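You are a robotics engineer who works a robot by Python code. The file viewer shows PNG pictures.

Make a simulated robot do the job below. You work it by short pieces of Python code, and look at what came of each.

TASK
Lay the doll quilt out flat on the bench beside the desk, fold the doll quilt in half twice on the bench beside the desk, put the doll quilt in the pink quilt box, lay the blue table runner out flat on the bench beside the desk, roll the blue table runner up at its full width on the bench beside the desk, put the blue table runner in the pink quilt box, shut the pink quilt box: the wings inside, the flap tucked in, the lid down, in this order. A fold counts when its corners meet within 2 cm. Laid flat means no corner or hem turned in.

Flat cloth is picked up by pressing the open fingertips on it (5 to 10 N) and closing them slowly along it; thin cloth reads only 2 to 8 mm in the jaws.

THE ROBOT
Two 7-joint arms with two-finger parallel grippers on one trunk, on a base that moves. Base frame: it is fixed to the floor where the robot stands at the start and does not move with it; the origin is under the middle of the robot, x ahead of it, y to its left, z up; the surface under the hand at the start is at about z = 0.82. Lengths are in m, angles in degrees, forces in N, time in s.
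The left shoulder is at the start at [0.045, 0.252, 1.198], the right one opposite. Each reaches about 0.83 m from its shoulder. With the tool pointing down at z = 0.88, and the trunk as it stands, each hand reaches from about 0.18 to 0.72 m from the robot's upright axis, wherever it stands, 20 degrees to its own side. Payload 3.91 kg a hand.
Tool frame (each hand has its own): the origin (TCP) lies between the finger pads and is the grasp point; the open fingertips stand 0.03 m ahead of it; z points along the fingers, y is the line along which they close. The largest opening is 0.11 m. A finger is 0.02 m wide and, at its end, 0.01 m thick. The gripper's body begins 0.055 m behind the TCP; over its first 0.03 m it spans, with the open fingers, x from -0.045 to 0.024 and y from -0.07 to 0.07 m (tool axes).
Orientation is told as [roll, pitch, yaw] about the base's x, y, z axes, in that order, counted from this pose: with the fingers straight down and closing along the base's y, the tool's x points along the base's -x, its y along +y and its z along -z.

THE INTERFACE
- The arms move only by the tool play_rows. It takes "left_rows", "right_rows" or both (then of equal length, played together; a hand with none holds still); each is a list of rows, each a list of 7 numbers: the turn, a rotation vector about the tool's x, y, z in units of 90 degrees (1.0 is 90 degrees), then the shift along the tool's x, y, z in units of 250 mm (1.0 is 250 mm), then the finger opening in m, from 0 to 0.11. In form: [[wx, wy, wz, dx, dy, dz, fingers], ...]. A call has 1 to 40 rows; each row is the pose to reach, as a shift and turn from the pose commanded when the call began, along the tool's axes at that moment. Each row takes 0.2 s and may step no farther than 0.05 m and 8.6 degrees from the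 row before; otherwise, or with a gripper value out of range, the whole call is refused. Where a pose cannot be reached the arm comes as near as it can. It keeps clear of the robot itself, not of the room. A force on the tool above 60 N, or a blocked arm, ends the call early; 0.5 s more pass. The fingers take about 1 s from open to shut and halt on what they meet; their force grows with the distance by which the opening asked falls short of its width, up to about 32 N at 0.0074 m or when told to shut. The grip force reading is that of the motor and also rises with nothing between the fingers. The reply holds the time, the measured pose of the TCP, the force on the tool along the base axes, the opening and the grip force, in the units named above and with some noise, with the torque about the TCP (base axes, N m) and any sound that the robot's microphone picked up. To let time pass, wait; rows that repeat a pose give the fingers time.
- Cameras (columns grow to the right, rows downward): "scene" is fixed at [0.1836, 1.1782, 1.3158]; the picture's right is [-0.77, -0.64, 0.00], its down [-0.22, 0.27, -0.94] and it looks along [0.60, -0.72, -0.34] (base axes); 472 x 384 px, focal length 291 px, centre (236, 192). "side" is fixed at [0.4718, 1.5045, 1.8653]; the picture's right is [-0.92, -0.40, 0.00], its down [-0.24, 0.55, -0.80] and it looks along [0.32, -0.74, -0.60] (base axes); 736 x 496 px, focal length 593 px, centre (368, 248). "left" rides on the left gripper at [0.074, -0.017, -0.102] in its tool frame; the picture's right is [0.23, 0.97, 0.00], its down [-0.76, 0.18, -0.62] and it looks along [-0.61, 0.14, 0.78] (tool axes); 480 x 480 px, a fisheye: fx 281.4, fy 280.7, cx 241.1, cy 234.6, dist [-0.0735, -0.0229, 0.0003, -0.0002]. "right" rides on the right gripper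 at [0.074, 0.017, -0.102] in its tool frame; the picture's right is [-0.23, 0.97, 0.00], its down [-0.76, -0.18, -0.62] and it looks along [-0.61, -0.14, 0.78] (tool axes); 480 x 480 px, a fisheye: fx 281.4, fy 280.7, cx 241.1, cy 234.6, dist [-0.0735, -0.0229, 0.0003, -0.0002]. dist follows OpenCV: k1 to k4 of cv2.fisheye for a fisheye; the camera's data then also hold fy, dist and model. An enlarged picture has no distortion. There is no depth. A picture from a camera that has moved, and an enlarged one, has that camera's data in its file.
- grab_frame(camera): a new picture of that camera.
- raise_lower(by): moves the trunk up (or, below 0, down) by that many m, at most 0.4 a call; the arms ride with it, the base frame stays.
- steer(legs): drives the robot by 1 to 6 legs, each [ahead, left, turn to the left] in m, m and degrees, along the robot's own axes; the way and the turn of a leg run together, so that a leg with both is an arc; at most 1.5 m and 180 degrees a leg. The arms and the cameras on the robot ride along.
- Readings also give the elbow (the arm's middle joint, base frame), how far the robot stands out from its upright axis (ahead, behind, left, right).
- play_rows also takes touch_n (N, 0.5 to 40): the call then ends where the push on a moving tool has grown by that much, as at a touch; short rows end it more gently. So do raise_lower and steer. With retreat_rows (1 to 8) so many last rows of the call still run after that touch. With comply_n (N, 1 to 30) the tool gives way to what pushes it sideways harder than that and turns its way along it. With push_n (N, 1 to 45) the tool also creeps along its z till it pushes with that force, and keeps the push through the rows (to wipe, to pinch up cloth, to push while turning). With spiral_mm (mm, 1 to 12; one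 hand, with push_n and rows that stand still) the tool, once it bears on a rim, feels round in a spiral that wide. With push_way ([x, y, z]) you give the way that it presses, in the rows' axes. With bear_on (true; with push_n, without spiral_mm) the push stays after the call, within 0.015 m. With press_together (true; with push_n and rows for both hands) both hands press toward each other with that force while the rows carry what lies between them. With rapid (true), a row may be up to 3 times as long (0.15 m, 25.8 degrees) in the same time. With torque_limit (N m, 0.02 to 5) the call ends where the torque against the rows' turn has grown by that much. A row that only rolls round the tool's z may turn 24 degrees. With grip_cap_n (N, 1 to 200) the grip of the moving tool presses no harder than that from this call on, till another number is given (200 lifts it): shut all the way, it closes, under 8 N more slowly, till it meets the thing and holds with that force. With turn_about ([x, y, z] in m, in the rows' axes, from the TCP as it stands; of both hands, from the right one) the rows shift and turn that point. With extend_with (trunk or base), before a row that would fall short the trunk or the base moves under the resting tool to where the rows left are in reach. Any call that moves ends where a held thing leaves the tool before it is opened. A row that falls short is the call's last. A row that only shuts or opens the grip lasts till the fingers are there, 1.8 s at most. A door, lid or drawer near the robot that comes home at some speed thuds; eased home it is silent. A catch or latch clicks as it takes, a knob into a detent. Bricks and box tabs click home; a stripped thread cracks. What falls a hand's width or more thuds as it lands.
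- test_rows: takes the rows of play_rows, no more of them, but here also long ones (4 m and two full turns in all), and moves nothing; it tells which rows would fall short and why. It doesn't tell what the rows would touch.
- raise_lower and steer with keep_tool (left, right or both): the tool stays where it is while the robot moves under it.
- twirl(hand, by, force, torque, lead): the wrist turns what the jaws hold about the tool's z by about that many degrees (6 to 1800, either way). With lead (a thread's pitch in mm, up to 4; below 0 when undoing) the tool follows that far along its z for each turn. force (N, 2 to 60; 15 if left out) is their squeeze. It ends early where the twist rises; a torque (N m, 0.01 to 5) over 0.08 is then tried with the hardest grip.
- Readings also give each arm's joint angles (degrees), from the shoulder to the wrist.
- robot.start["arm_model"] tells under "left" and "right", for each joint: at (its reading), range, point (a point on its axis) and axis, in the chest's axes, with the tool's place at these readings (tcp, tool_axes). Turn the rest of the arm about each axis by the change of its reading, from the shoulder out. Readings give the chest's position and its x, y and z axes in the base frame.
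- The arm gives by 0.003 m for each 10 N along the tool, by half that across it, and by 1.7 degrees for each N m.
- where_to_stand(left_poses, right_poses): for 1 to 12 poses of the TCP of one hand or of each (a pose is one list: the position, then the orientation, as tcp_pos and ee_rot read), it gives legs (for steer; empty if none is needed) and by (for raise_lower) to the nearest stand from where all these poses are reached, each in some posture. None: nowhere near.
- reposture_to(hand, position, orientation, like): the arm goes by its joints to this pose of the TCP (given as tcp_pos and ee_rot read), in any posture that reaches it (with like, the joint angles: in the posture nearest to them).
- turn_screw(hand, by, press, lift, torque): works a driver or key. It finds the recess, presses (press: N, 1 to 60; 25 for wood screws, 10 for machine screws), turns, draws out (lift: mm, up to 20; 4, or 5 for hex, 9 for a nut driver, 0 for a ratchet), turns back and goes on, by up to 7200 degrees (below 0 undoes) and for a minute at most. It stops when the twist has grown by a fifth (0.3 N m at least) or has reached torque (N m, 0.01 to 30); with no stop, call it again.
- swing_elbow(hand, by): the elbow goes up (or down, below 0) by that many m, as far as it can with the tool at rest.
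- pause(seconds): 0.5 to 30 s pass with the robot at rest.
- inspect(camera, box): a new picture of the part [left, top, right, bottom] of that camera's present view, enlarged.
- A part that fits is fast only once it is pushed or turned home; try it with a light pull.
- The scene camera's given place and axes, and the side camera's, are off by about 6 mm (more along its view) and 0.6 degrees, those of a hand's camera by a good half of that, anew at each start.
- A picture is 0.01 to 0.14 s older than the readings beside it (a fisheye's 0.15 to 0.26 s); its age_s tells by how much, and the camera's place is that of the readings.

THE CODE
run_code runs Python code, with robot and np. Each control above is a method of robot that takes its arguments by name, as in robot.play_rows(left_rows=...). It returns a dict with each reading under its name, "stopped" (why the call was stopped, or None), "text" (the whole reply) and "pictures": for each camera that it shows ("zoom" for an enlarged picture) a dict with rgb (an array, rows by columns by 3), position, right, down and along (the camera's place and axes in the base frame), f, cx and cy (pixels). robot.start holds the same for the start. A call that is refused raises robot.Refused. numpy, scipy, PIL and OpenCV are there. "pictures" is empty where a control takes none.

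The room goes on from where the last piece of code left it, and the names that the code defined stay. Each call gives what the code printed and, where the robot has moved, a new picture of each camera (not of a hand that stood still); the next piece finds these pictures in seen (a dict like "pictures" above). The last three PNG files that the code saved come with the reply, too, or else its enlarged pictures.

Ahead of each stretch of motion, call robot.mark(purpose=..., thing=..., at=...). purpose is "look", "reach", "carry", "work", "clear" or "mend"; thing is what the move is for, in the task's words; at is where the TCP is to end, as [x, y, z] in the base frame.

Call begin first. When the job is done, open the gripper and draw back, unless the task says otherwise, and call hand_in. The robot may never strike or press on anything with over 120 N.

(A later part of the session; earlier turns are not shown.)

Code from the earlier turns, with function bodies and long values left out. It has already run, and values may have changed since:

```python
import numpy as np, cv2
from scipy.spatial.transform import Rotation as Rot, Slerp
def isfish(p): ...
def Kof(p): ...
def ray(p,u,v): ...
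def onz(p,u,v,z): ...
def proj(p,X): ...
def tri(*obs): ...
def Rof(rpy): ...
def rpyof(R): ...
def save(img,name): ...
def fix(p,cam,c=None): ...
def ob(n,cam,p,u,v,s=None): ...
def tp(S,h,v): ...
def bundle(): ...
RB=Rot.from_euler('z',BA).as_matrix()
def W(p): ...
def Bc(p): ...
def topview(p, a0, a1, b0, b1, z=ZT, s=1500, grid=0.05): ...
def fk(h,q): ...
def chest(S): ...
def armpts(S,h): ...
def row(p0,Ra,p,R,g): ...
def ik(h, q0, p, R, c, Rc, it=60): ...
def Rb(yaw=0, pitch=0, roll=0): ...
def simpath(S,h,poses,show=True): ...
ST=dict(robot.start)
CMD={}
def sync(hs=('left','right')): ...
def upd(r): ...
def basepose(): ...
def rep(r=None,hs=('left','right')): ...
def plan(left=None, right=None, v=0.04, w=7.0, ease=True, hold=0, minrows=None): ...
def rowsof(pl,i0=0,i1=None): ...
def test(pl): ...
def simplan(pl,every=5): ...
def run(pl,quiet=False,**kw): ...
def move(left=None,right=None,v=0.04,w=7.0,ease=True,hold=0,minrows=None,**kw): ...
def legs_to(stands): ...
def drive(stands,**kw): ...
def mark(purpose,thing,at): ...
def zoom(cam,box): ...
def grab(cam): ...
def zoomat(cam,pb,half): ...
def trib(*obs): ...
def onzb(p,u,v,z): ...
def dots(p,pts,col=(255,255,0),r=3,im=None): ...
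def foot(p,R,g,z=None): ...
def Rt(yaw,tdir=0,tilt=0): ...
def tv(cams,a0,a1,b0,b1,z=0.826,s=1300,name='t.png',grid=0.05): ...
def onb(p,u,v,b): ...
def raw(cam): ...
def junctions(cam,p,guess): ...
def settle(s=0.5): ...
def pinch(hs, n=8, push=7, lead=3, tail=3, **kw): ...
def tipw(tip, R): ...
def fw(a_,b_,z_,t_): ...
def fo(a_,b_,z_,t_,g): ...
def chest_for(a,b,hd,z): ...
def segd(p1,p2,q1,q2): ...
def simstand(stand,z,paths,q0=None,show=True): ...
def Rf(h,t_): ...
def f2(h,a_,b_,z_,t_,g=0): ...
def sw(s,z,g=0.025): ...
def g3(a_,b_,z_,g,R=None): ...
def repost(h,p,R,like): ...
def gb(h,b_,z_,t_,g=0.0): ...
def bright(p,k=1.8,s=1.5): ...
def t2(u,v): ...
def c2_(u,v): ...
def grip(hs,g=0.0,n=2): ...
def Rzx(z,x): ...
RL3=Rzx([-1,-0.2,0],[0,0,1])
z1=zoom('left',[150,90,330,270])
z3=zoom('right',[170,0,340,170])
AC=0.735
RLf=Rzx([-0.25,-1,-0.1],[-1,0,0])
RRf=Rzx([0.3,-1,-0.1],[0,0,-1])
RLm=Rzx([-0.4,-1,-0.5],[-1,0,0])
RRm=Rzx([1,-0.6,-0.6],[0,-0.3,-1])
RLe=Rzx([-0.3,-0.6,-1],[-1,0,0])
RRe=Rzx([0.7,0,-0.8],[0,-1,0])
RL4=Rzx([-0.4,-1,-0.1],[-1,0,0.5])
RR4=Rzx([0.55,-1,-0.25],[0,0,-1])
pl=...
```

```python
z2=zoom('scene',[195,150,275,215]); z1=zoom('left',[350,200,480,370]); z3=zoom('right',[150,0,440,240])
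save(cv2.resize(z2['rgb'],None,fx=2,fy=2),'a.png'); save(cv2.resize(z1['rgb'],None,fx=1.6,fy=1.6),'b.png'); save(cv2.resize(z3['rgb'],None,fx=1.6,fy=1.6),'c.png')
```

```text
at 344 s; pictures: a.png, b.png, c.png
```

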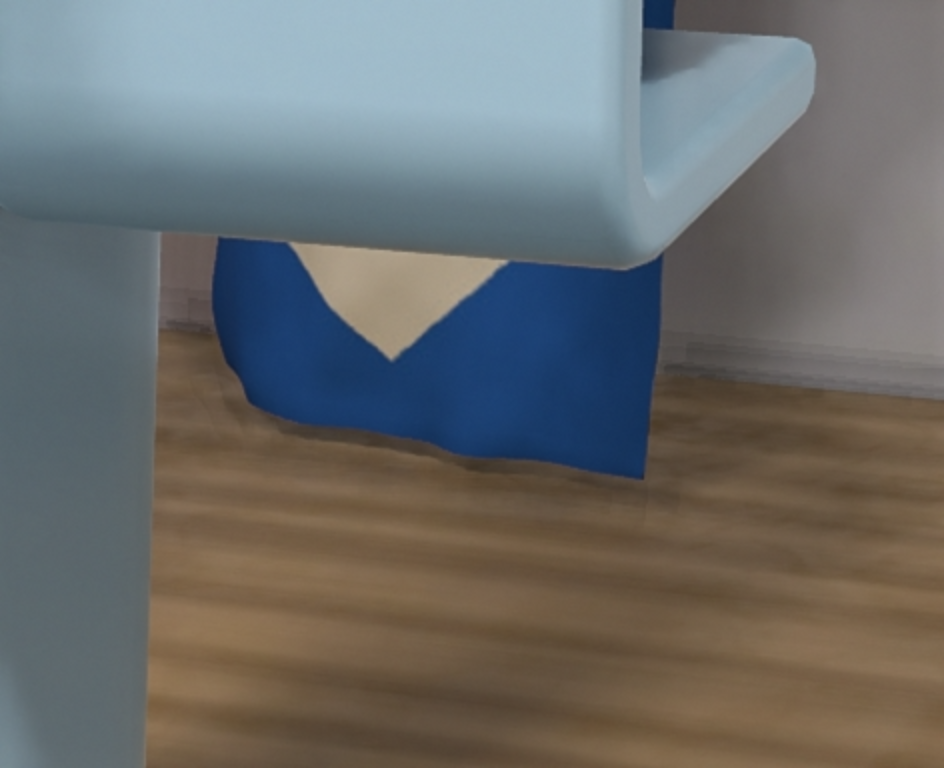

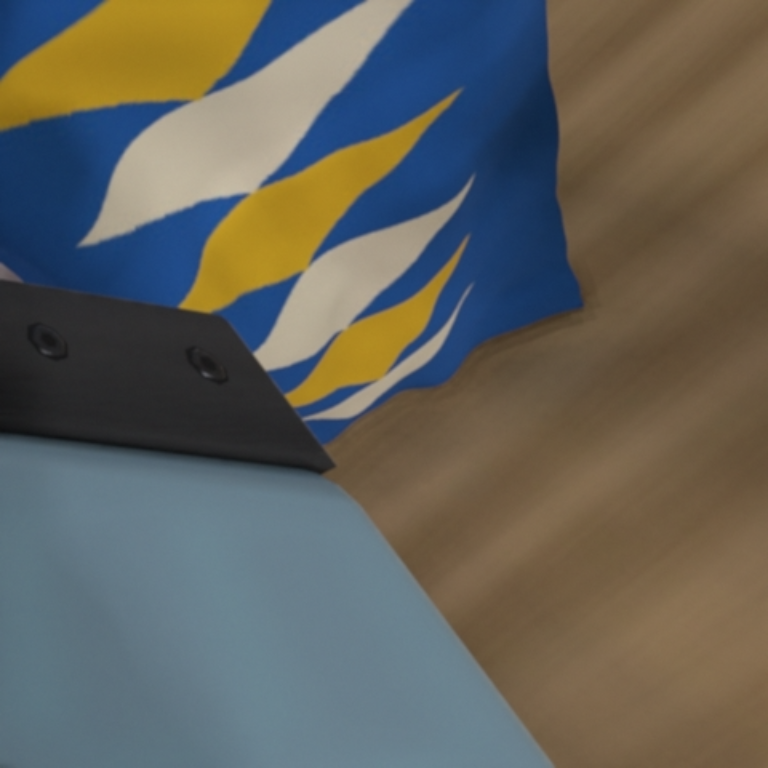

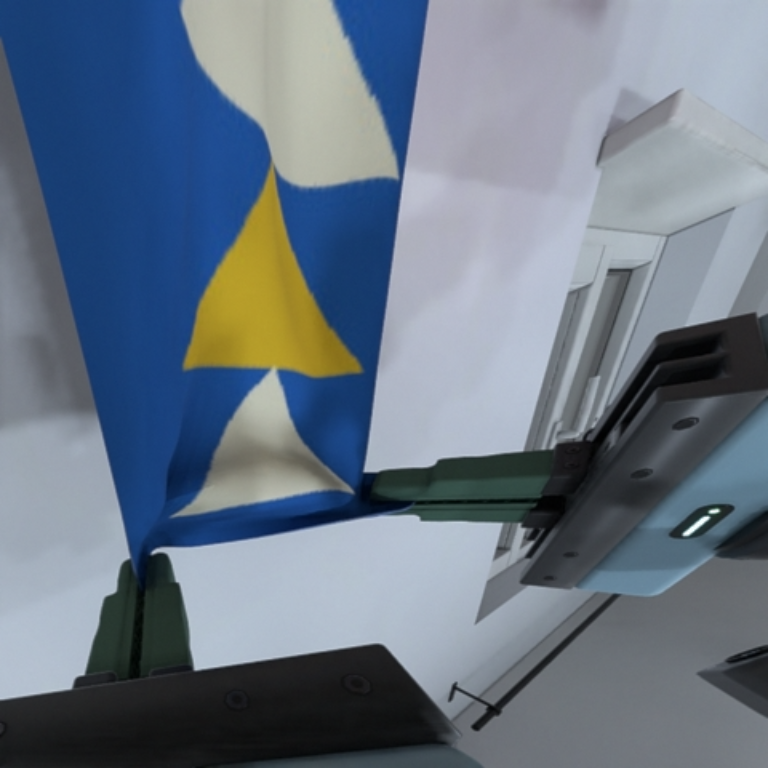

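```python
print('corner R',trib((z2,644/2,479/2),(z1,582/1.6,307/1.6)))
print('on table',onzb(z2,644/2,479/2,0.824),onzb(z1,582/1.6,307/1.6,0.824), onzb(z2,247/2,402/2,0.824))
print('apex7',trib((z2,392/2,360/2),(z1,395/1.6,398/1.6)))
pL=grab('left'); pR=grab('right')
print('w1 R base',trib((pL,417,54),(z3,171/1.6,516/1.6)))
print('apex1',trib((pL,399,161),(z3,274/1.6,368/1.6)))
print('y2 R base',trib((pL,444,111),(z3,183/1.6,368/1.6)))
print('y2 L base',trib((pL,341,226),(z3,363/1.6,373/1.6)))
print('apex2',trib((pL,421,211),(z3,272/1.6,165/1.6)))
print('w3 L base',trib((pL,384,275),(z3,399/1.6,179/1.6)))
```

```text
corner R (array([ 0.6426, -0.417 ,  0.8354]), array([1.1, 1.1]))
on table [ 0.6495 -0.4482  0.824 ] [ 0.6401 -0.4185  0.824 ] [ 0.841  -0.4944  0.824 ]
apex7 (array([ 0.7548, -0.4348,  0.87  ]), array([1.2, 1.2]))
w1 R base (array([ 0.655 , -0.4422,  1.3271]), array([0.6, 0.6]))
apex1 (array([ 0.7363, -0.4559,  1.275 ]), array([1.6, 1.6]))
y2 R base (array([ 0.6691, -0.436 ,  1.2764]), array([1., 1.]))
y2 L base (array([ 0.8073, -0.4567,  1.2841]), array([0.9, 0.9]))
apex2 (array([ 0.7401, -0.4564,  1.2082]), array([1.3, 1.3]))
w3 L base (array([ 0.8105, -0.4473,  1.2132]), array([1.6, 1.6]))
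at 347 s; pictures: none, as the robot has not moved
```

```python
def maxreach(h,stand,cz,a,z,R):
    c,Rc=chest_for(*stand,cz); q=np.array(ST[h+'_joint angles'],float); last=None
    for b in np.arange(-0.43,-0.62,-0.003):
        for k in range(2): q,e,er,pts=ik(h,q,W((a,b,z)),R,c,Rc)
        if e>0.001 or er>0.5: break
        last=(round(b,3),q.round(0).astype(int))
    return last
for cz in (1.2525,1.2,1.15,1.1):
    print(cz,maxreach('left',(0.736,0.304,-90),cz,AC+0.10,1.37,Rzx([-0.3,-1,0.0],[-1,0,0.6])),maxreach('right',(0.736,0.304,-90),cz,AC-0.10,1.37,Rzx([0.3,-1,0.0],[0,0,-1])))
print(chest_for(0.736,0.304,-90.058,1.2528)[0],ST['chest position'])
# wall check
pR=grab('right'); pL=grab('left'); pc=grab('scene'); ps=grab('side')
z8=zoom('side',[560,190,640,245]); save(dots(z8,[(0,-0.594,0.82),(0.05,-0.594,0.82),(0.1,-0.594,0.82),(0,-0.55,0.82),(0.0,-0.60,0.83)],r=2),'a.png')
```

```text
1.2525 (np.float64(-0.529), array([ 121,   -6, -147,   13,    9,    7,  -97])) (np.float64(-0.529), array([112,  -3, -53,  15,  60, -16,  -5]))
1.2 (np.float64(-0.52), array([ 140,    0, -146,   34,   84,   -2, -171])) (np.float64(-0.532), array([120,  -2, -50,  19,  52, -22,   2]))
1.15 (np.float64(-0.502), array([ 154,    2, -146,   43,   87,   -4, -172])) (np.float64(-0.529), array([132,  -5, -44,  11,  56, -25,  -7]))
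1.1 (np.float64(-0.472), array([ 169,    4, -146,   52,   89,   -7, -171])) (np.float64(-0.517), array([140,  -2, -44,  19,  49, -32,   2]))
[0.7733 0.8407 1.2528] [0.773, 0.8557, 1.2528]
at 347 s; pictures: a.png
```

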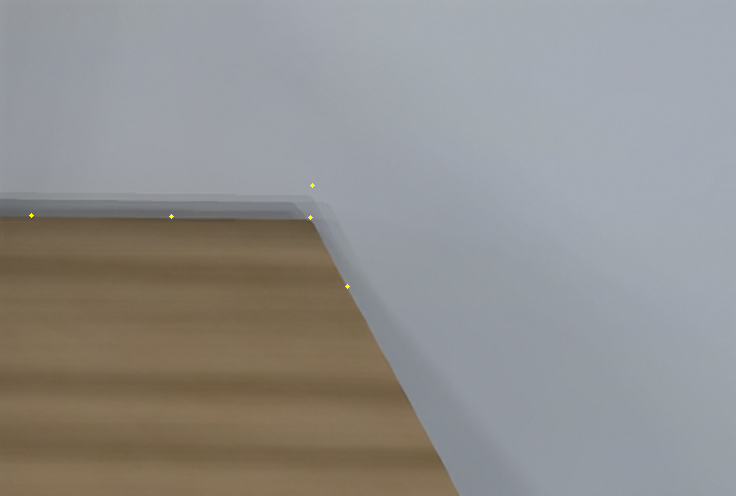

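```python
TR_Z=[1.0876,1.2016,1.2335,1.2528]; TR_X=[0.0560,0.0262,0.0085,-0.0075]; TR_P=[31.27,19.83,15.6,None]
cx=np.array(ST['chest axes']); print(cx, np.degrees(np.arcsin(abs(cx[0][2]))))
TR_P[3]=float(np.degrees(np.arcsin(abs(cx[0][2]))))
def Rroll(h,th,inw=15):
    # th>0: fingers point forward (toward the wall); inw: fingers lean toward the middle; camera outward
    s=1 if h=='left' else -1
    z=np.array([-s*np.sin(np.radians(inw)),0,-np.cos(np.radians(inw))]); x=np.array([s*np.cos(np.radians(inw)),0,-np.sin(np.radians(inw))])
    M=Rot.from_euler('x',-th,degrees=True).as_matrix()
    return Rzx(M@z,M@x)
print((RB.T@Rroll('left',50))[:,2])
for cz in (1.25,1.2,1.12):
  for bb in (-0.08,-0.2):
    print('chest',cz,'b',bb)
    P={h:[(Bc(tipw((AC+s*0.07,bb+0.02*th/55,0.838),Rroll(h,th))) if False else tipw((AC+s*0.07,bb+0.02*th/55,0.838),Rroll(h,th)),Rroll(h,th)) for th in (0,58,0,-55)] for h,s in (('left',1),('right',-1))}
    res=simstand((0.736,0.29,-90),cz,P,q0={'left':[60,40,-60,110,70,-70,130],'right':[60,40,-60,110,70,-70,-30]},show=False)
    for h in res:
        for (q,e,er,pts),th in zip(res[h][1:],(58,0,-55)): print('  ',h,th,q.round(0).astype(int),'err %.3f %.1f'%(e,er),'elb',Bc(pts[3]).round(2))
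```

```text
[[ 0.385  -0.906  -0.1759]
 [ 0.9204  0.3911 -0.0001]
 [ 0.0689 -0.1618  0.9844]] 10.13103679149197
[-0.2588 -0.7399 -0.6209]
chest 1.25 b -0.08
   left 58 [  50   36 -103  123  -29  -77   11] err 0.000 0.0 elb [1.16 0.1  1.02]
   left 0 [ 70  34 -88 108  65 -69 -16] err 0.000 0.0 elb [1.15 0.02 1.1 ]
   left -55 [  72    4  -84   32  111 -107  -54] err 0.000 0.0 elb [ 0.98 -0.02  1.09]
   right 58 [ 37  38 -88 124 -31 -71   1] err 0.000 0.0 elb [0.3  0.15 0.99]
   right 0 [ 58  33 -73 108  59 -79 -21] err 0.000 0.0 elb [0.33 0.05 1.05]
   right -55 [  68    3  -70   32   98 -111  -53] err 0.000 0.0 elb [ 0.49 -0.01  1.07]
chest 1.25 b -0.2
   left 58 [ 52  34 -88 109 -17 -60   3] err 0.000 0.0 elb [1.15 0.08 1.03]
   left 0 [ 74  24 -83  80  76 -69 -36] err 0.000 0.0 elb [ 1.1  -0.01  1.11]
   left -55 [  78   -4  -76   12  100 -106  -64] err 0.060 11.9 elb [ 0.94 -0.03  1.12]
   right 58 [ 43  34 -77 109 -18 -57  -6] err 0.000 0.0 elb [0.32 0.11 1.  ]
   right 0 [ 67  23 -72  80  68 -76 -39] err 0.000 0.0 elb [0.38 0.01 1.08]
   right -55 [  77   -4  -65   12   88 -107  -64] err 0.060 11.7 elb [ 0.53 -0.03  1.12]
chest 1.2 b -0.08
   left 58 [  64   36 -107  135  -27  -88    9] err 0.000 0.0 elb [1.16 0.05 0.98]
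   left 0 [ 81  36 -84 119  66 -77  -9] err 0.000 0.0 elb [ 1.16 -0.01  1.06]
   left -55 [  81   16  -80   61  114 -105  -36] err 0.000 0.0 elb [ 1.05 -0.04  1.04]
   right 58 [ 49  39 -93 136 -30 -82  -2] err 0.000 0.0 elb [0.3  0.11 0.95]
   right 0 [ 67  34 -68 119  61 -87 -15] err 0.000 0.0 elb [0.32 0.02 1.  ]
   right -55 [  73   14  -65   61  103 -112  -34] err 0.000 0.0 elb [ 0.43 -0.03  1.01]
chest 1.2 b -0.2
   left 58 [ 66  37 -91 121 -13 -70   2] err 0.000 0.0 elb [1.16 0.04 0.99]
   left 0 [ 85  29 -80  93  75 -76 -28] err 0.000 0.0 elb [ 1.12 -0.03  1.07]
   left -55 [  89   -3  -75   16  103 -114  -59] err 0.034 5.4 elb [ 0.94 -0.07  1.08]
   right 58 [ 55  37 -79 122 -14 -67  -8] err 0.000 0.0 elb [0.31 0.08 0.96]
   right 0 [ 76  27 -67  93  68 -84 -31] err 0.000 0.0 elb [ 0.36 -0.02  1.03]
   right -55 [  89   -3  -77   16  104 -114  -59] err 0.033 5.4 elb [ 0.53 -0.07  1.08]
chest 1.12 b -0.08
   left 58 [ 114    7 -137  144    3 -112   51] err 0.022 3.3 elb [ 1.01 -0.11  1.06]
   left 0 [ 156   14 -144  128  103  -22   -1] err 0.000 0.0 elb [ 1.05 -0.05  1.29]
   left -55 [ 121   18 -124   78  155  -85  -44] err 0.000 0.0 elb [ 1.07 -0.1   1.11]
   right 58 [ 127  -11 -147  143   17 -109   76] err 0.026 4.1 elb [ 0.56 -0.1   1.14]
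   right 0 [ 156   14 -144  128  103  -22   -1] err 0.000 0.0 elb [ 0.42 -0.05  1.29]
   right -55 [ 121   18 -124   78  155  -85  -45] err 0.000 0.0 elb [ 0.4  -0.1   1.11]
chest 1.12 b -0.2
   left 58 [ 82  38 -89 135  -4 -81  -1] err 0.000 0.0 elb [ 1.17 -0.    0.95]
   left 0 [ 96  31 -72 103  79 -86 -22] err 0.000 0.0 elb [ 1.13 -0.06  1.01]
   left -55 [ 111   -5 -134   18  164 -115  -61] err 0.004 1.2 elb [ 0.94 -0.1   1.05]
   right 58 [ 72  38 -79 135  -5 -81 -10] err 0.000 0.0 elb [0.3  0.03 0.91]
   right 0 [ 88  28 -61 103  72 -94 -24] err 0.000 0.0 elb [ 0.35 -0.05  0.97]
   right -55 [ 111   -5 -134   18  164 -115  -61] err 0.004 1.2 elb [ 0.53 -0.1   1.05]
at 347 s; pictures: none, as the robot has not moved
```

```python
mark('work','blue table runner (lay out flat)',(AC+0.10,-0.545,1.375))
r=robot.raise_lower(by=-0.05,keep_tool='both'); upd(r); sync(); rep(r)
r=drive([(0.736,0.287,-90)])
RLf=Rzx([-0.28,-1,0.0],[-1,0,0.9]); RRf=Rzx([0.3,-1,0.0],[0,0,-1])
for bb in (-0.55,-0.545,-0.54,-0.535):
    pl=plan(right=[((AC-0.10,-0.49,1.378),Rzx([0.4,-1,-0.1],[0,0,-1]),0),((AC-0.10,bb,1.375),RRf,0)],
            left=[((AC+0.102,-0.49,1.378),Rzx([-0.33,-1,-0.05],[-1,0,0.7]),0),((AC+0.10,bb,1.375),RLf,0)],v=0.02,w=5,hold=2)
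    if test(pl): break
print(bb)
```

```text
>> stops so far 1
t 348.2 base [  0.736   0.304 -90.058] chest [0.7856, 0.8257, 1.2039] out [0.767, 0.28, 0.397, 0.425]
  left p [ 0.8375 -0.4302  1.3595] z [-0.37 -0.92 -0.1 ] y [-0.43  0.26 -0.86] F [-1.3 -0.5 -0.2] w 0.0019 gf 32.0 elb [1.06 0.01 1.41] q [ 155   15 -138   73   27  -13 -124]
  right p [ 0.6333 -0.4307  1.3602] z [ 0.47 -0.86 -0.21] y [0.88 0.48 0.  ] F [0.6 0.2 0.5] w 0.0019 gf 31.7 elb [ 0.4  -0.06  1.22] q [111  20 -50  67  56 -51  13]
legs [[0.017, 0.0, 0.06]]
  >> stops so far 1
t 349.6 base [  0.74    0.288 -89.658] chest [0.7933, 0.8117, 1.2043] out [0.767, 0.28, 0.397, 0.425]
  left p [ 0.8392 -0.4449  1.3598] z [-0.37 -0.93 -0.09] y [-0.43  0.26 -0.86] F [-0.8  0.1 -1. ] w 0.0019 gf 31.7 elb [ 1.06 -0.01  1.41] q [ 155   15 -138   73   27  -13 -124]
  right p [ 0.6349 -0.4476  1.3599] z [ 0.47 -0.86 -0.21] y [0.88 0.48 0.  ] F [ 1.6  0.2 -0.2] w 0.0019 gf 31.4 elb [ 0.4  -0.08  1.22] q [111  20 -50  67  56 -51  13]
   wall 7s
10 rows: left hand would fall short: row 7, 8, 9, 10 (row 7: joint 7 at its end (1 is at the shoulder); short by 0.011 m and 1.0 degrees; no clear posture reaches the last pose from here; it does with the base 0.1 m ahead and 0.0 to the left; with extend_with the robot looks for a place from which the rows are in reach)
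10 rows: left hand would fall short: row 7, 8, 9, 10 (row 7: joint 7 at its end (1 is at the shoulder); short by 0.004 m and 0.0 degrees; another posture of the arm reaches the last pose; with extend_with the robot looks for a place from which the rows are in reach)
9 rows: every row is in reach
-0.54
at 350 s; pictures: scene, right, left, side
```

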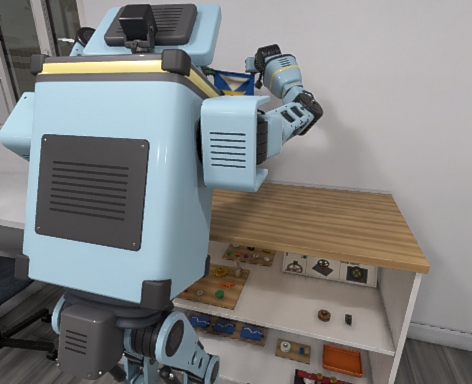

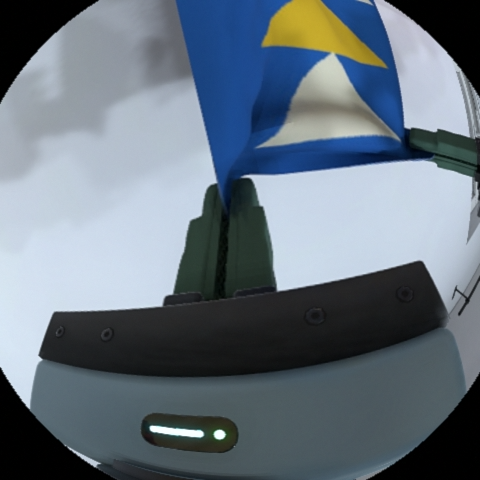

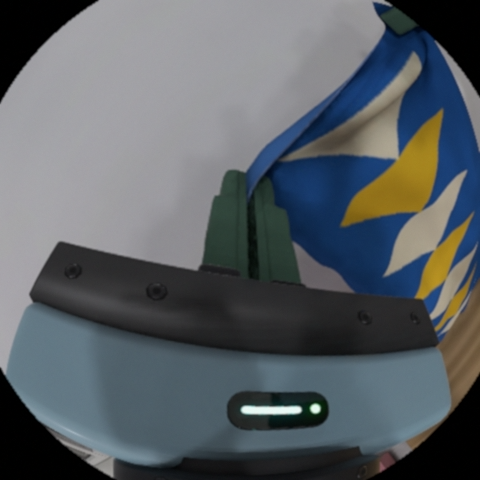

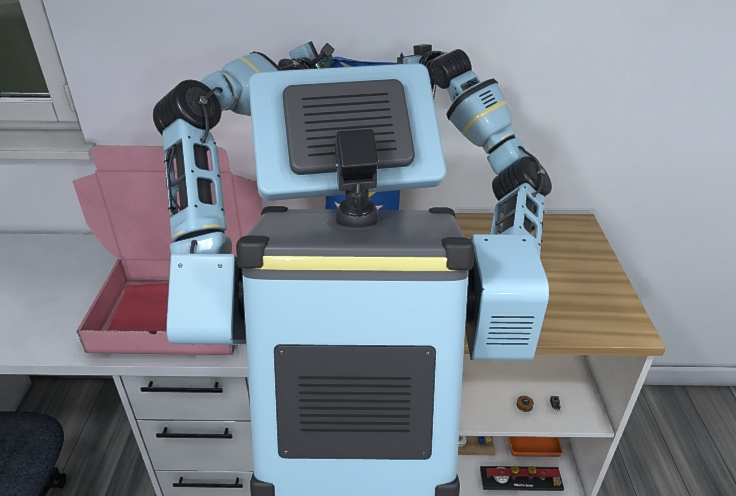

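```python
RLm=Rzx([-0.3,-1,-0.45],[-1,0,0.3]); RRm=Rzx([1,-0.7,-0.5],[0,-0.3,-1])
pl=plan(right=[((AC-0.10,-0.49,1.378),Rzx([0.4,-1,-0.1],[0,0,-1]),0),((AC-0.10,-0.54,1.375),RRf,0),((AC-0.10,-0.538,1.345),RRf,0),((AC-0.10,-0.505,1.30),Rzx([0.4,-1,-0.05],[0,0,-1]),0),((AC-0.101,-0.437,1.24),Rzx([0.6,-1,-0.2],[0,-0.1,-1]),0),((AC-0.104,-0.29,1.10),RRm,0)],
        left=[((AC+0.102,-0.49,1.378),Rzx([-0.33,-1,-0.05],[-1,0,0.7]),0),((AC+0.10,-0.54,1.375),RLf,0),((AC+0.10,-0.538,1.345),RLf,0),((AC+0.10,-0.505,1.30),Rzx([-0.3,-1,-0.05],[-1,0,0.8]),0),((AC+0.101,-0.437,1.24),Rzx([-0.3,-1,-0.2],[-1,0,0.6]),0),((AC+0.101,-0.29,1.10),RLm,0)],v=[0.025,0.025,0.018,0.02,0.025,0.028],w=6)
if test(pl):
    mark('work','blue table runner (lay out flat)',(AC+0.10,-0.29,1.10)); r=run(pl)
```

```text
22 rows: left hand would fall short: row 5 (row 5: joint 7 at its end (1 is at the shoulder); short by 0.003 m and 0.0 degrees; another posture of the arm reaches the last pose; with extend_with the robot looks for a place from which the rows are in reach)
at 352 s; pictures: scene, side
```

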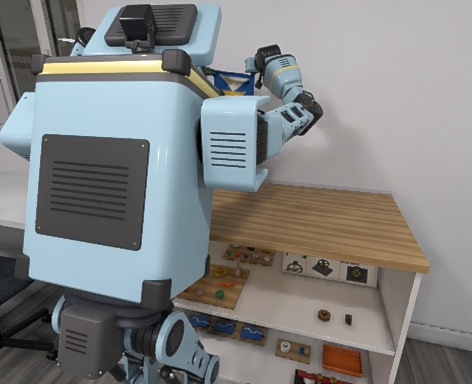

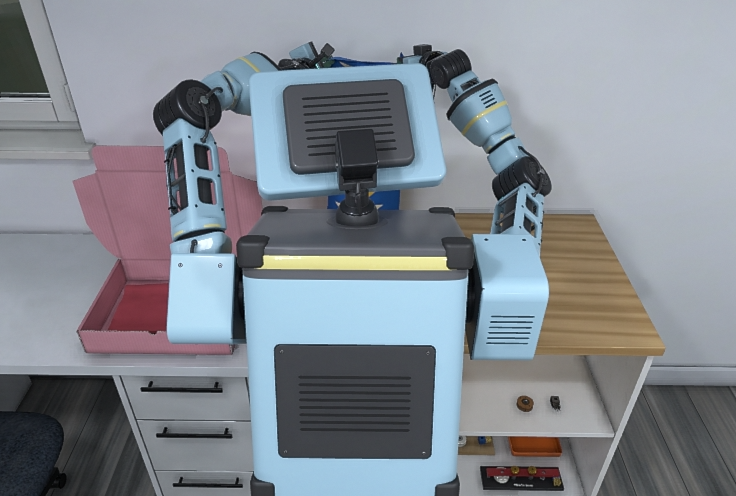

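```python
mark('work','blue table runner (lay out flat)',(AC+0.10,-0.29,1.10)); r=run(pl)
```

```text
>> left hand out of reach, approached as far as the arm can row 5 (row 5: joint 7 at its end (1 is at the shoulder); short by 0.005 m and 1.0 degrees)
  >> left joints allow a turn about the tool's z of [0.0, -360.0]
  >> right joints allow a turn about the tool's z of [200.0, -210.0]
  >> stops so far 1
t 354.3 base [  0.74    0.288 -89.658] chest [0.793, 0.8103, 1.2034] out [0.859, 0.28, 0.32, 0.332]
  left p [ 0.8342 -0.5373  1.3736] z [-0.27 -0.96 -0.  ] y [-0.65  0.18 -0.74] F [-2.  -0.4  0.6] w 0.002 gf 32.0 elb [ 0.98 -0.06  1.34] q [ 138    0 -138   33   85   -6 -168]
  right p [ 0.6344 -0.5405  1.3752] z [ 0.29 -0.96  0.  ] y [0.96 0.29 0.  ] F [0.3 0.9 1. ] w 0.0019 gf 31.8 elb [ 0.49 -0.09  1.25] q [117   4 -51  33  44 -26  13]
   (22 rows, wall 12s)
at 354 s; pictures: scene, right, left, side
```

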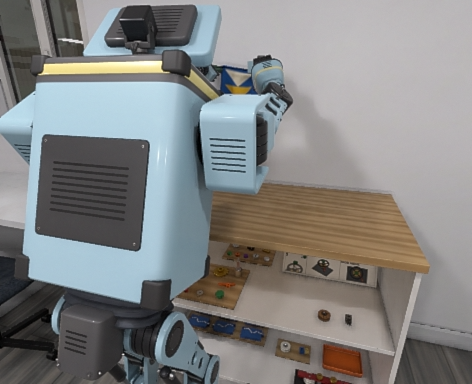

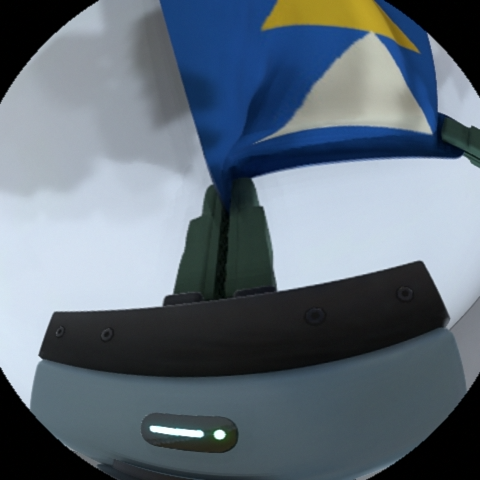

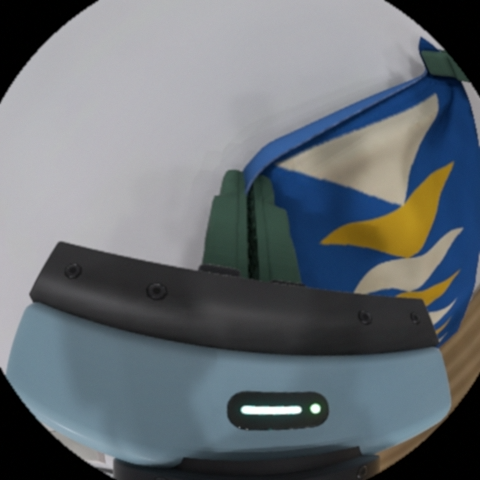

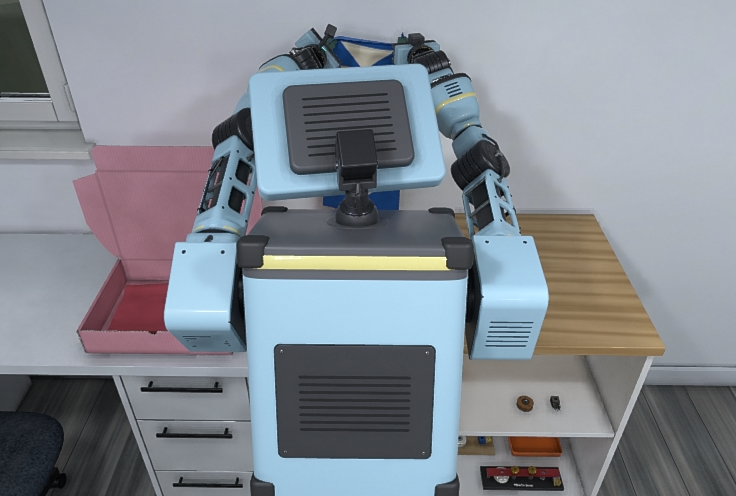

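```python
z1=zoom('left',[380,260,480,380]); save(cv2.resize(bright(z1),None,fx=1,fy=1),'a.png')
sync()
pl=plan(right=[((AC-0.10,-0.536,1.345),RRf,0),((AC-0.10,-0.505,1.30),Rzx([0.4,-1,-0.05],[0,0,-1]),0),((AC-0.101,-0.437,1.24),Rzx([0.6,-1,-0.2],[0,-0.1,-1]),0),((AC-0.104,-0.29,1.10),RRm,0)],
        left=[((AC+0.10,-0.533,1.345),RLf,0),((AC+0.10,-0.503,1.30),Rzx([-0.3,-1,-0.05],[-1,0,0.8]),0),((AC+0.101,-0.437,1.24),Rzx([-0.3,-1,-0.2],[-1,0,0.6]),0),((AC+0.101,-0.29,1.10),RLm,0)],v=[0.018,0.02,0.025,0.028],w=6)
if test(pl): r=run(pl)
```

```text
18 rows: every row is in reach
  >> left joints allow a turn about the tool's z of [60.0, -360.0]
  >> right joints allow a turn about the tool's z of [230.0, -160.0]
  >> stops so far 1
t 361.7 base [  0.74    0.288 -89.658] chest [0.7925, 0.811, 1.2046] out [0.61, 0.28, 0.476, 0.559]
  left p [ 0.8385 -0.2895  1.101 ] z [-0.26 -0.88 -0.4 ] y [-0.25  0.46 -0.85] F [-1.   0.4 -0.2] w 0.0018 gf 31.9 elb [ 1.14 -0.03  1.32] q [ 138   30 -127  118   21  -53 -138]
  right p [ 0.632  -0.2875  1.1004] z [ 0.76 -0.53 -0.38] y [ 0.47  0.85 -0.25] F [1.  0.4 0.3] w 0.0017 gf 32.2 elb [0.26 0.01 1.11] q [ 86  48 -63 107  79 -35 -17]
   (18 rows, wall 25s)
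at 362 s; pictures: scene, right, left, side, a.png
```

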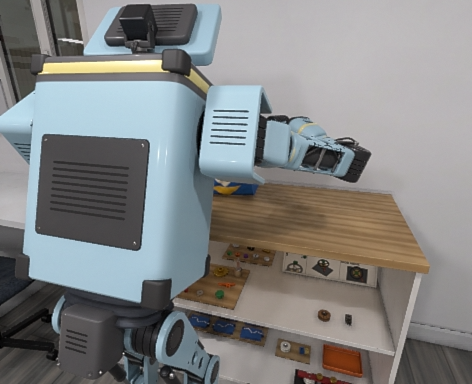

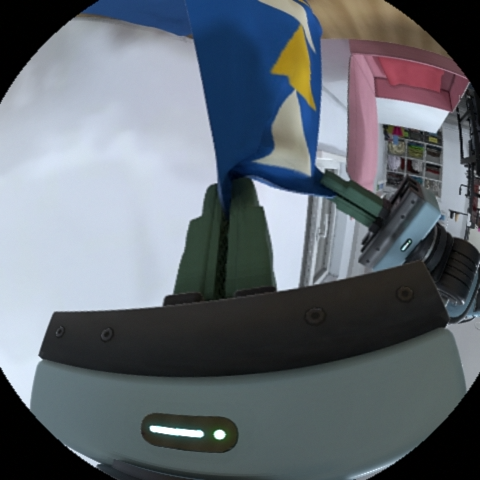

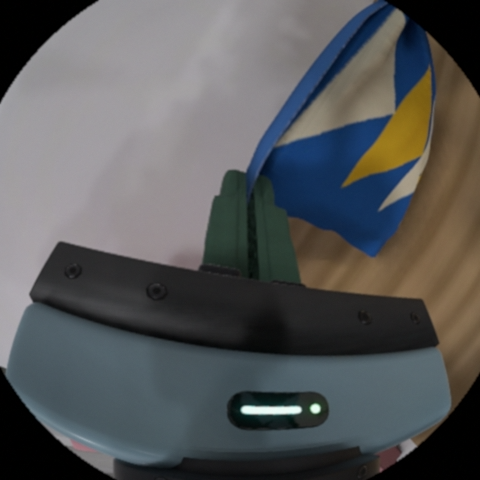

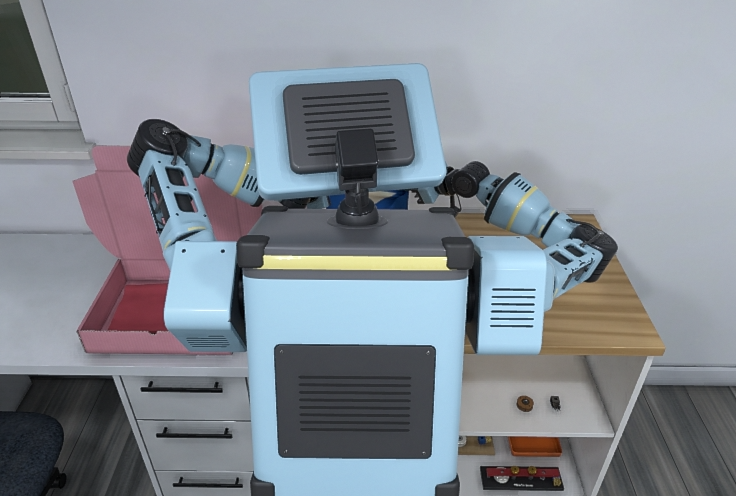

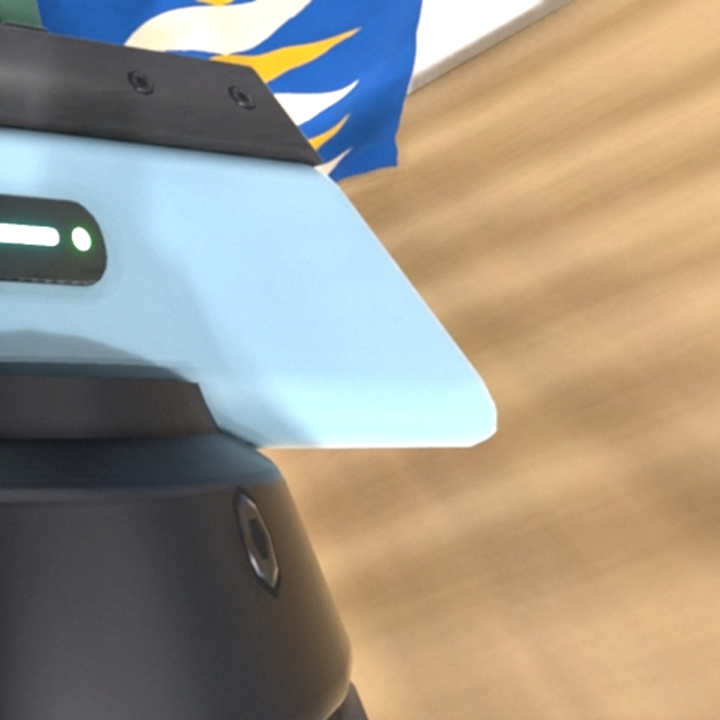

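```python
z3=zoom('right',[50,0,230,110]); z1=zoom('left',[270,130,440,300]); z2=zoom('scene',[200,160,280,215])
save(bright(z3),'a.png'); save(bright(z1),'b.png'); save(cv2.resize(z2['rgb'],None,fx=1.5,fy=1.5),'c.png')
pR=grab('right'); print(onzb(pR,76,17,0.825),onzb(pR,190,37,0.825))
```

```text
[ 0.6195 -0.5881  0.825 ] [ 0.8751 -0.583   0.825 ]
at 363 s; pictures: a.png, b.png, c.png
```

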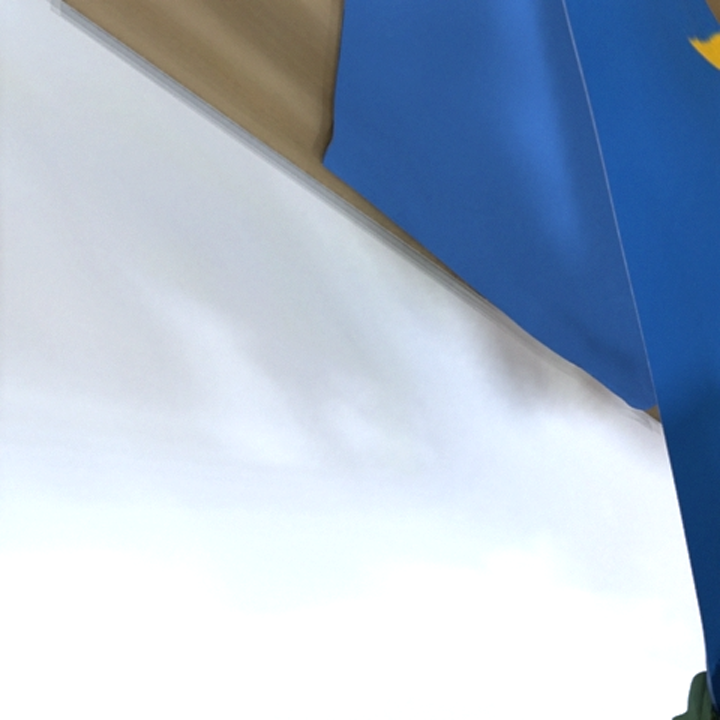

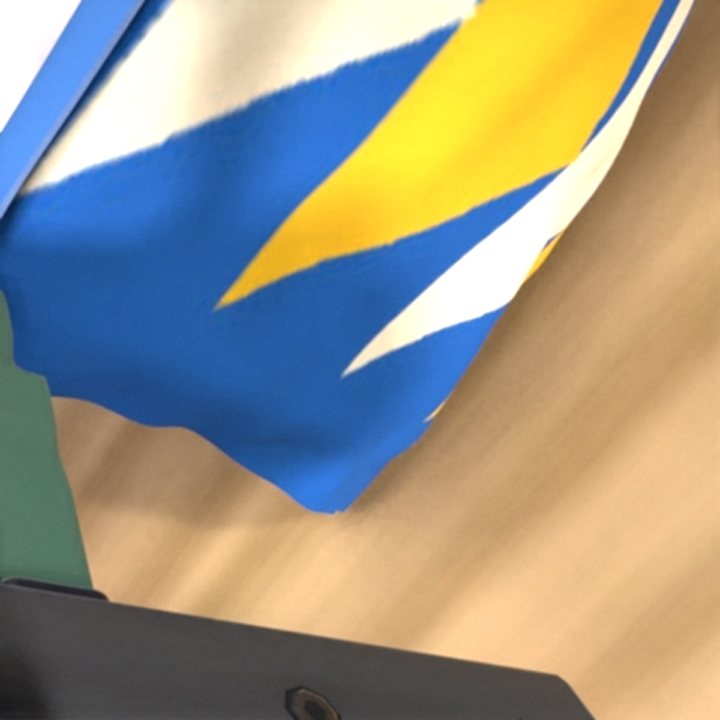

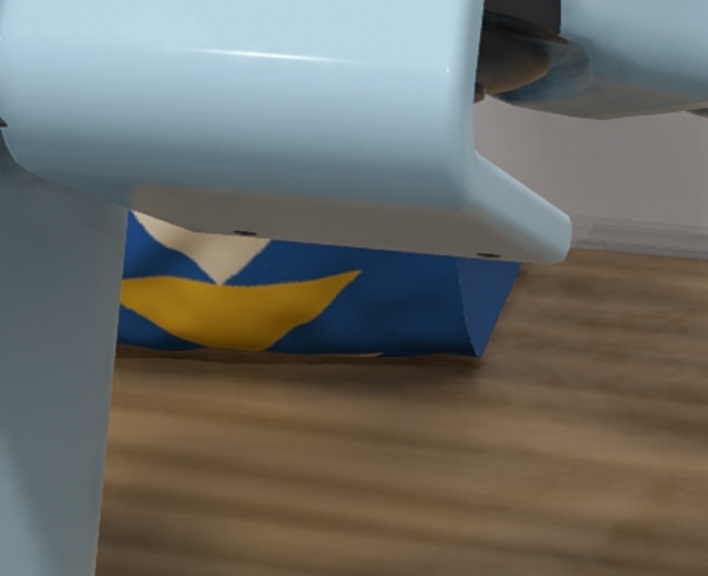

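```python
RLe=Rzx([-0.2,-0.72,-0.66],[-1,0,0]); RRe=Rzx([0.7,0.2,-0.68],[0.2,-1,0])
RLm2=Rzx([-0.25,-0.85,-0.55],[-1,0,0.12]); RRm2=Rzx([1,-0.2,-0.7],[0,-1,-0.6])
pl=plan(right=[((AC-0.112,-0.14,0.965),RRm2,0),(tipw((AC-0.093,-0.028,0.842),RRe),RRe,0)],
        left=[((AC+0.105,-0.135,0.965),RLm2,0),(tipw((AC+0.103,-0.047,0.842),RLe),RLe,0)],v=[0.03,0.022],w=6)
print(Bc(pl['left'][-1][0]),Bc(pl['right'][-1][0]))
if test(pl):
    simplan(pl,8)
    mark('work','blue table runner (lay out flat)',Bc(pl['left'][-1][0])); r=run(pl)
```

```text
[ 0.844  -0.0253  0.8619] [ 0.6209 -0.034   0.8625]
21 rows: every row is in reach
 sim left 7 [ 0.838 -0.2    1.023] q [ 132   29 -131  132   14  -67 -134] err 0.000 0.0 elb [ 1.14 -0.04  1.29]
 sim left 15 [ 0.842 -0.088  0.922] q [ 116   22 -138  141    5  -86 -130] err 0.000 0.0 elb [ 1.1  -0.07  1.21]
 sim left 20 [ 0.844 -0.025  0.862] q [ 104   16 -143  141    2  -95 -128] err 0.000 0.0 elb [ 1.07 -0.08  1.14]
 sim right 7 [ 0.626 -0.203  1.023] q [ 77  55 -64 114  97 -36 -75] err 0.000 0.0 elb [0.23 0.06 1.09]
 sim right 15 [ 0.622 -0.095  0.922] q [  67   58  -70  120  100  -45 -126] err 0.000 0.0 elb [0.22 0.09 1.07]
 sim right 20 [ 0.621 -0.034  0.862] q [  64   56  -75  120   97  -51 -147] err 0.000 0.0 elb [0.23 0.09 1.05]
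  >> left joints allow a turn about the tool's z of [50.0, -340.0]
  >> right joints allow a turn about the tool's z of [320.0, -20.0]
  >> stops so far 1
t 367.3 base [  0.74    0.288 -89.658] chest [0.7927, 0.8108, 1.2041] out [0.44, 0.28, 0.447, 0.582]
  left p [ 0.847  -0.0253  0.8637] z [-0.2  -0.72 -0.66] y [ 0.01  0.68 -0.74] F [-2.6 -0.4  0.1] w 0.0018 gf 32.4 elb [ 1.11 -0.06  1.11] q [  97   25 -136  142   -3  -95 -140]
  right p [ 0.6228 -0.031   0.8648] z [ 0.7   0.21 -0.68] y [-0.67 -0.13 -0.73] F [ 2.6 -0.   0.5] w 0.0022 gf 31.6 elb [0.23 0.09 1.05] q [  64   56  -75  120   96  -52 -146]
   (21 rows, wall 32s)
at 367 s; pictures: scene, right, left, side
```

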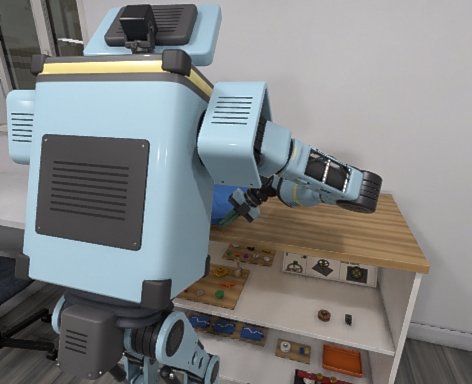

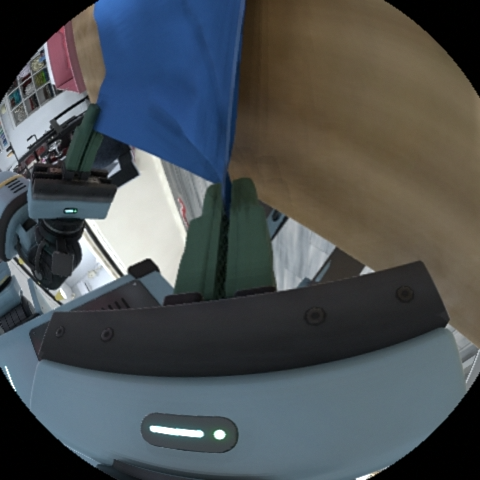

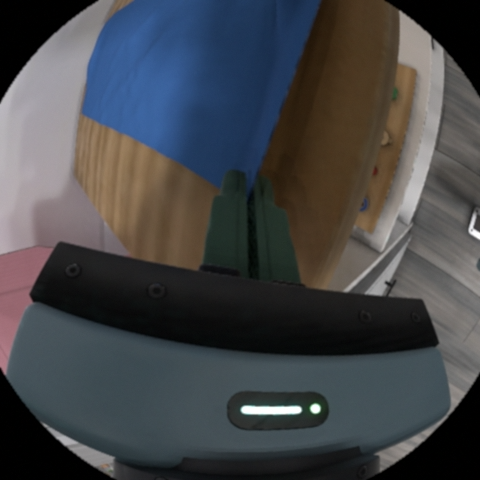

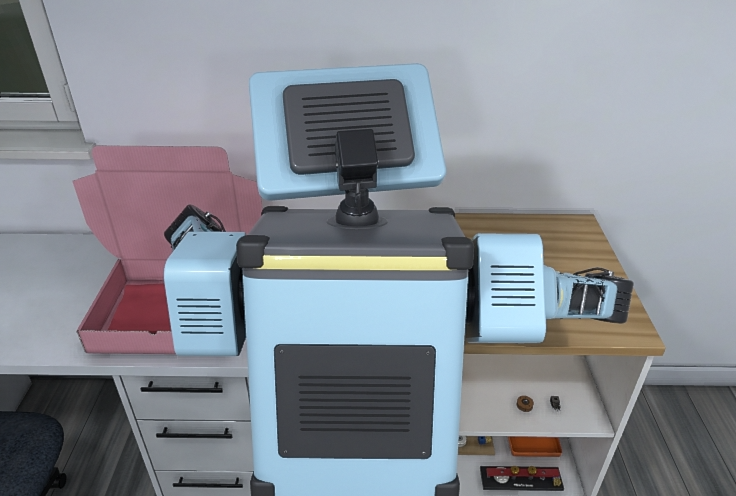

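```python
pL=grab('left'); print('far left',onzb(pL,83,115,0.826),'edge pt',onzb(pL,150,147,0.826),'far?',onzb(pL,90,65,0.826))
pL_,pR_=Bc(CMD['left'][0]),Bc(CMD['right'][0])
mark('clear','blue table runner',(0.93,0.0,0.95))
r=move(left=[(pL_+[-0.001,0,-0.001],None,0.016)],right=[(pR_+[0.001,0,-0.001],None,0.016)],minrows=2,quiet=True)
pl=plan(left=[(pL_+[0.028,0.004,-0.001],None,0.016),(pL_+[0.05,0.0,0.02],None,0.025),(pL_+[0.06,-0.02,0.09],Rzx([-0.3,-0.6,-0.75],[-0.6,-0.8,0.5]),0.04)],
        right=[(pR_+[-0.028,0.004,0.0],None,0.016),(pR_+[-0.045,0.0,0.02],None,0.025),(pR_+[-0.04,-0.02,0.09],Rzx([0.5,-0.15,-0.85],[-0.45,-1,0]),0.04)],v=[0.015,0.02,0.03])
if test(pl): r=run(pl)
```

```text
far left [ 0.851 -0.542  0.826] edge pt [ 0.8541 -0.1984  0.826 ] far? [ 0.7322 -0.5838  0.826 ]
15 rows: left hand would fall short: row 4, 5, 6, 7, 8, 9, 10, 11, 12, 13, 14, 15 (row 4: joint 4 at its end (1 is at the shoulder); short by 0.02 m and 0.0 degrees; the last pose is in reach with the trunk moved by 0.05 m; with extend_with the robot looks for a place from which the rows are in reach)
at 368 s; pictures: scene, right, left, side
```

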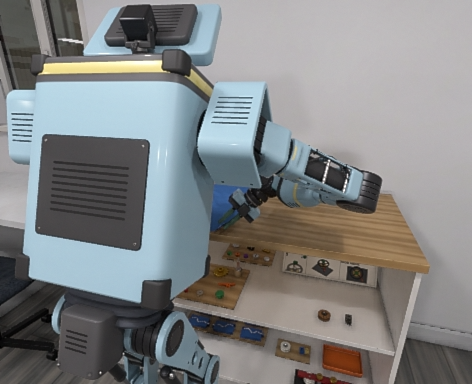

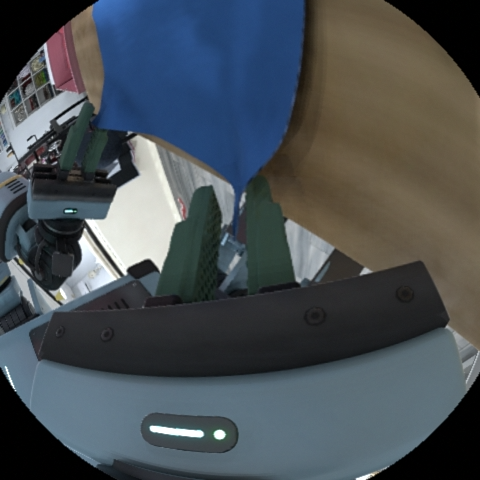

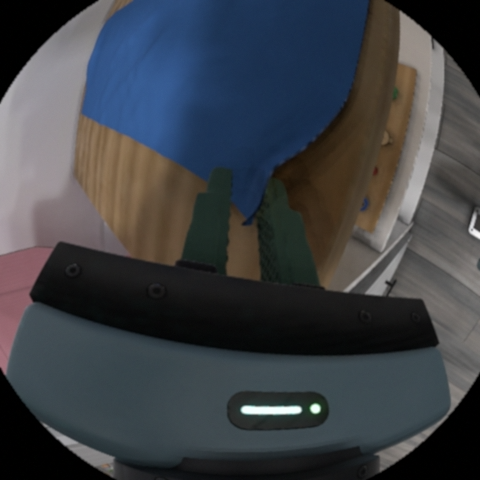

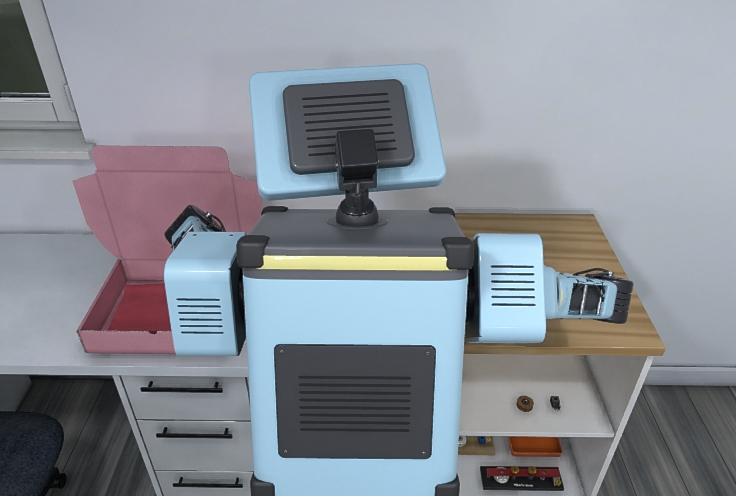

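```python
def Rside(h,th,psi,yaw=0):
    # fingers point to the middle, psi below level (in the upright plane); th = turn about the fingers in the rolling sense, 0 = camera up
    s=1 if h=='left' else -1
    M=Rot.from_euler('x',th,degrees=True).as_matrix()
    z=np.array([-s,0,0.]); x=M@np.array([0,0,1.])
    T=Rot.from_euler('z',s*yaw,degrees=True).as_matrix()@Rot.from_euler('y',-s*psi,degrees=True).as_matrix()
    return Rzx(T@z,T@x)
print((RB.T@Rside('left',0,25)).round(2),(RB.T@Rside('right',90,0,10)).round(2))
import inspect as _i
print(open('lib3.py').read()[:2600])
```

```text
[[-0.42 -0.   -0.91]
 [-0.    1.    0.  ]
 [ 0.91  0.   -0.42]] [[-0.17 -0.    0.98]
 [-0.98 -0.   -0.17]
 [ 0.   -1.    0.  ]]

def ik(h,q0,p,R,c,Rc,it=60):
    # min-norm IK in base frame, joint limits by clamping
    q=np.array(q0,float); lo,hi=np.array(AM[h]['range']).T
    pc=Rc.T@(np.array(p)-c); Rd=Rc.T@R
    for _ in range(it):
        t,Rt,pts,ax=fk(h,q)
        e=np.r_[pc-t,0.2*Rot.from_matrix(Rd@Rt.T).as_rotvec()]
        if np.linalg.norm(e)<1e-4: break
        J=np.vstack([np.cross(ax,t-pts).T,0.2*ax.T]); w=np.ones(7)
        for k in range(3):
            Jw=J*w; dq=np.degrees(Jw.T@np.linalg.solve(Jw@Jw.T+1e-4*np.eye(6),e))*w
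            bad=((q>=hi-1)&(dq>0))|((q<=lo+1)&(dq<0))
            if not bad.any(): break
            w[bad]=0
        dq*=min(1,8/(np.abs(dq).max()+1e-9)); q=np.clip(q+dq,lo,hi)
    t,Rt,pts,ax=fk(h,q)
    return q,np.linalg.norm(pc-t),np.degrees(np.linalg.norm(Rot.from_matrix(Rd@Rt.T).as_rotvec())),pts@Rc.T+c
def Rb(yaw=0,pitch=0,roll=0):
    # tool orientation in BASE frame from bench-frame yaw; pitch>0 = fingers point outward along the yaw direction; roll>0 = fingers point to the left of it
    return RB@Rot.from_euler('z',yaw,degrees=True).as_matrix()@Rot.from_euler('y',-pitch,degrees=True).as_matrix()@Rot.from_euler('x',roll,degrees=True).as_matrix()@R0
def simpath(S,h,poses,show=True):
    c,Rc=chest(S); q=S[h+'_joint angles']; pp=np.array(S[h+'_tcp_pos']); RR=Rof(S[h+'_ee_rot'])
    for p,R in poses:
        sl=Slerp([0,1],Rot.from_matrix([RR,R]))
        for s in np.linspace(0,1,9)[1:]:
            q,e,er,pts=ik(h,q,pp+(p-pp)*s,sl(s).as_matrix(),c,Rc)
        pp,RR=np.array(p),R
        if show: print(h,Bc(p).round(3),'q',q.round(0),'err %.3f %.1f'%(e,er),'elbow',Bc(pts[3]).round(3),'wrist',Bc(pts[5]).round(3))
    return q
at 368 s; pictures: none, as the robot has not moved
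```

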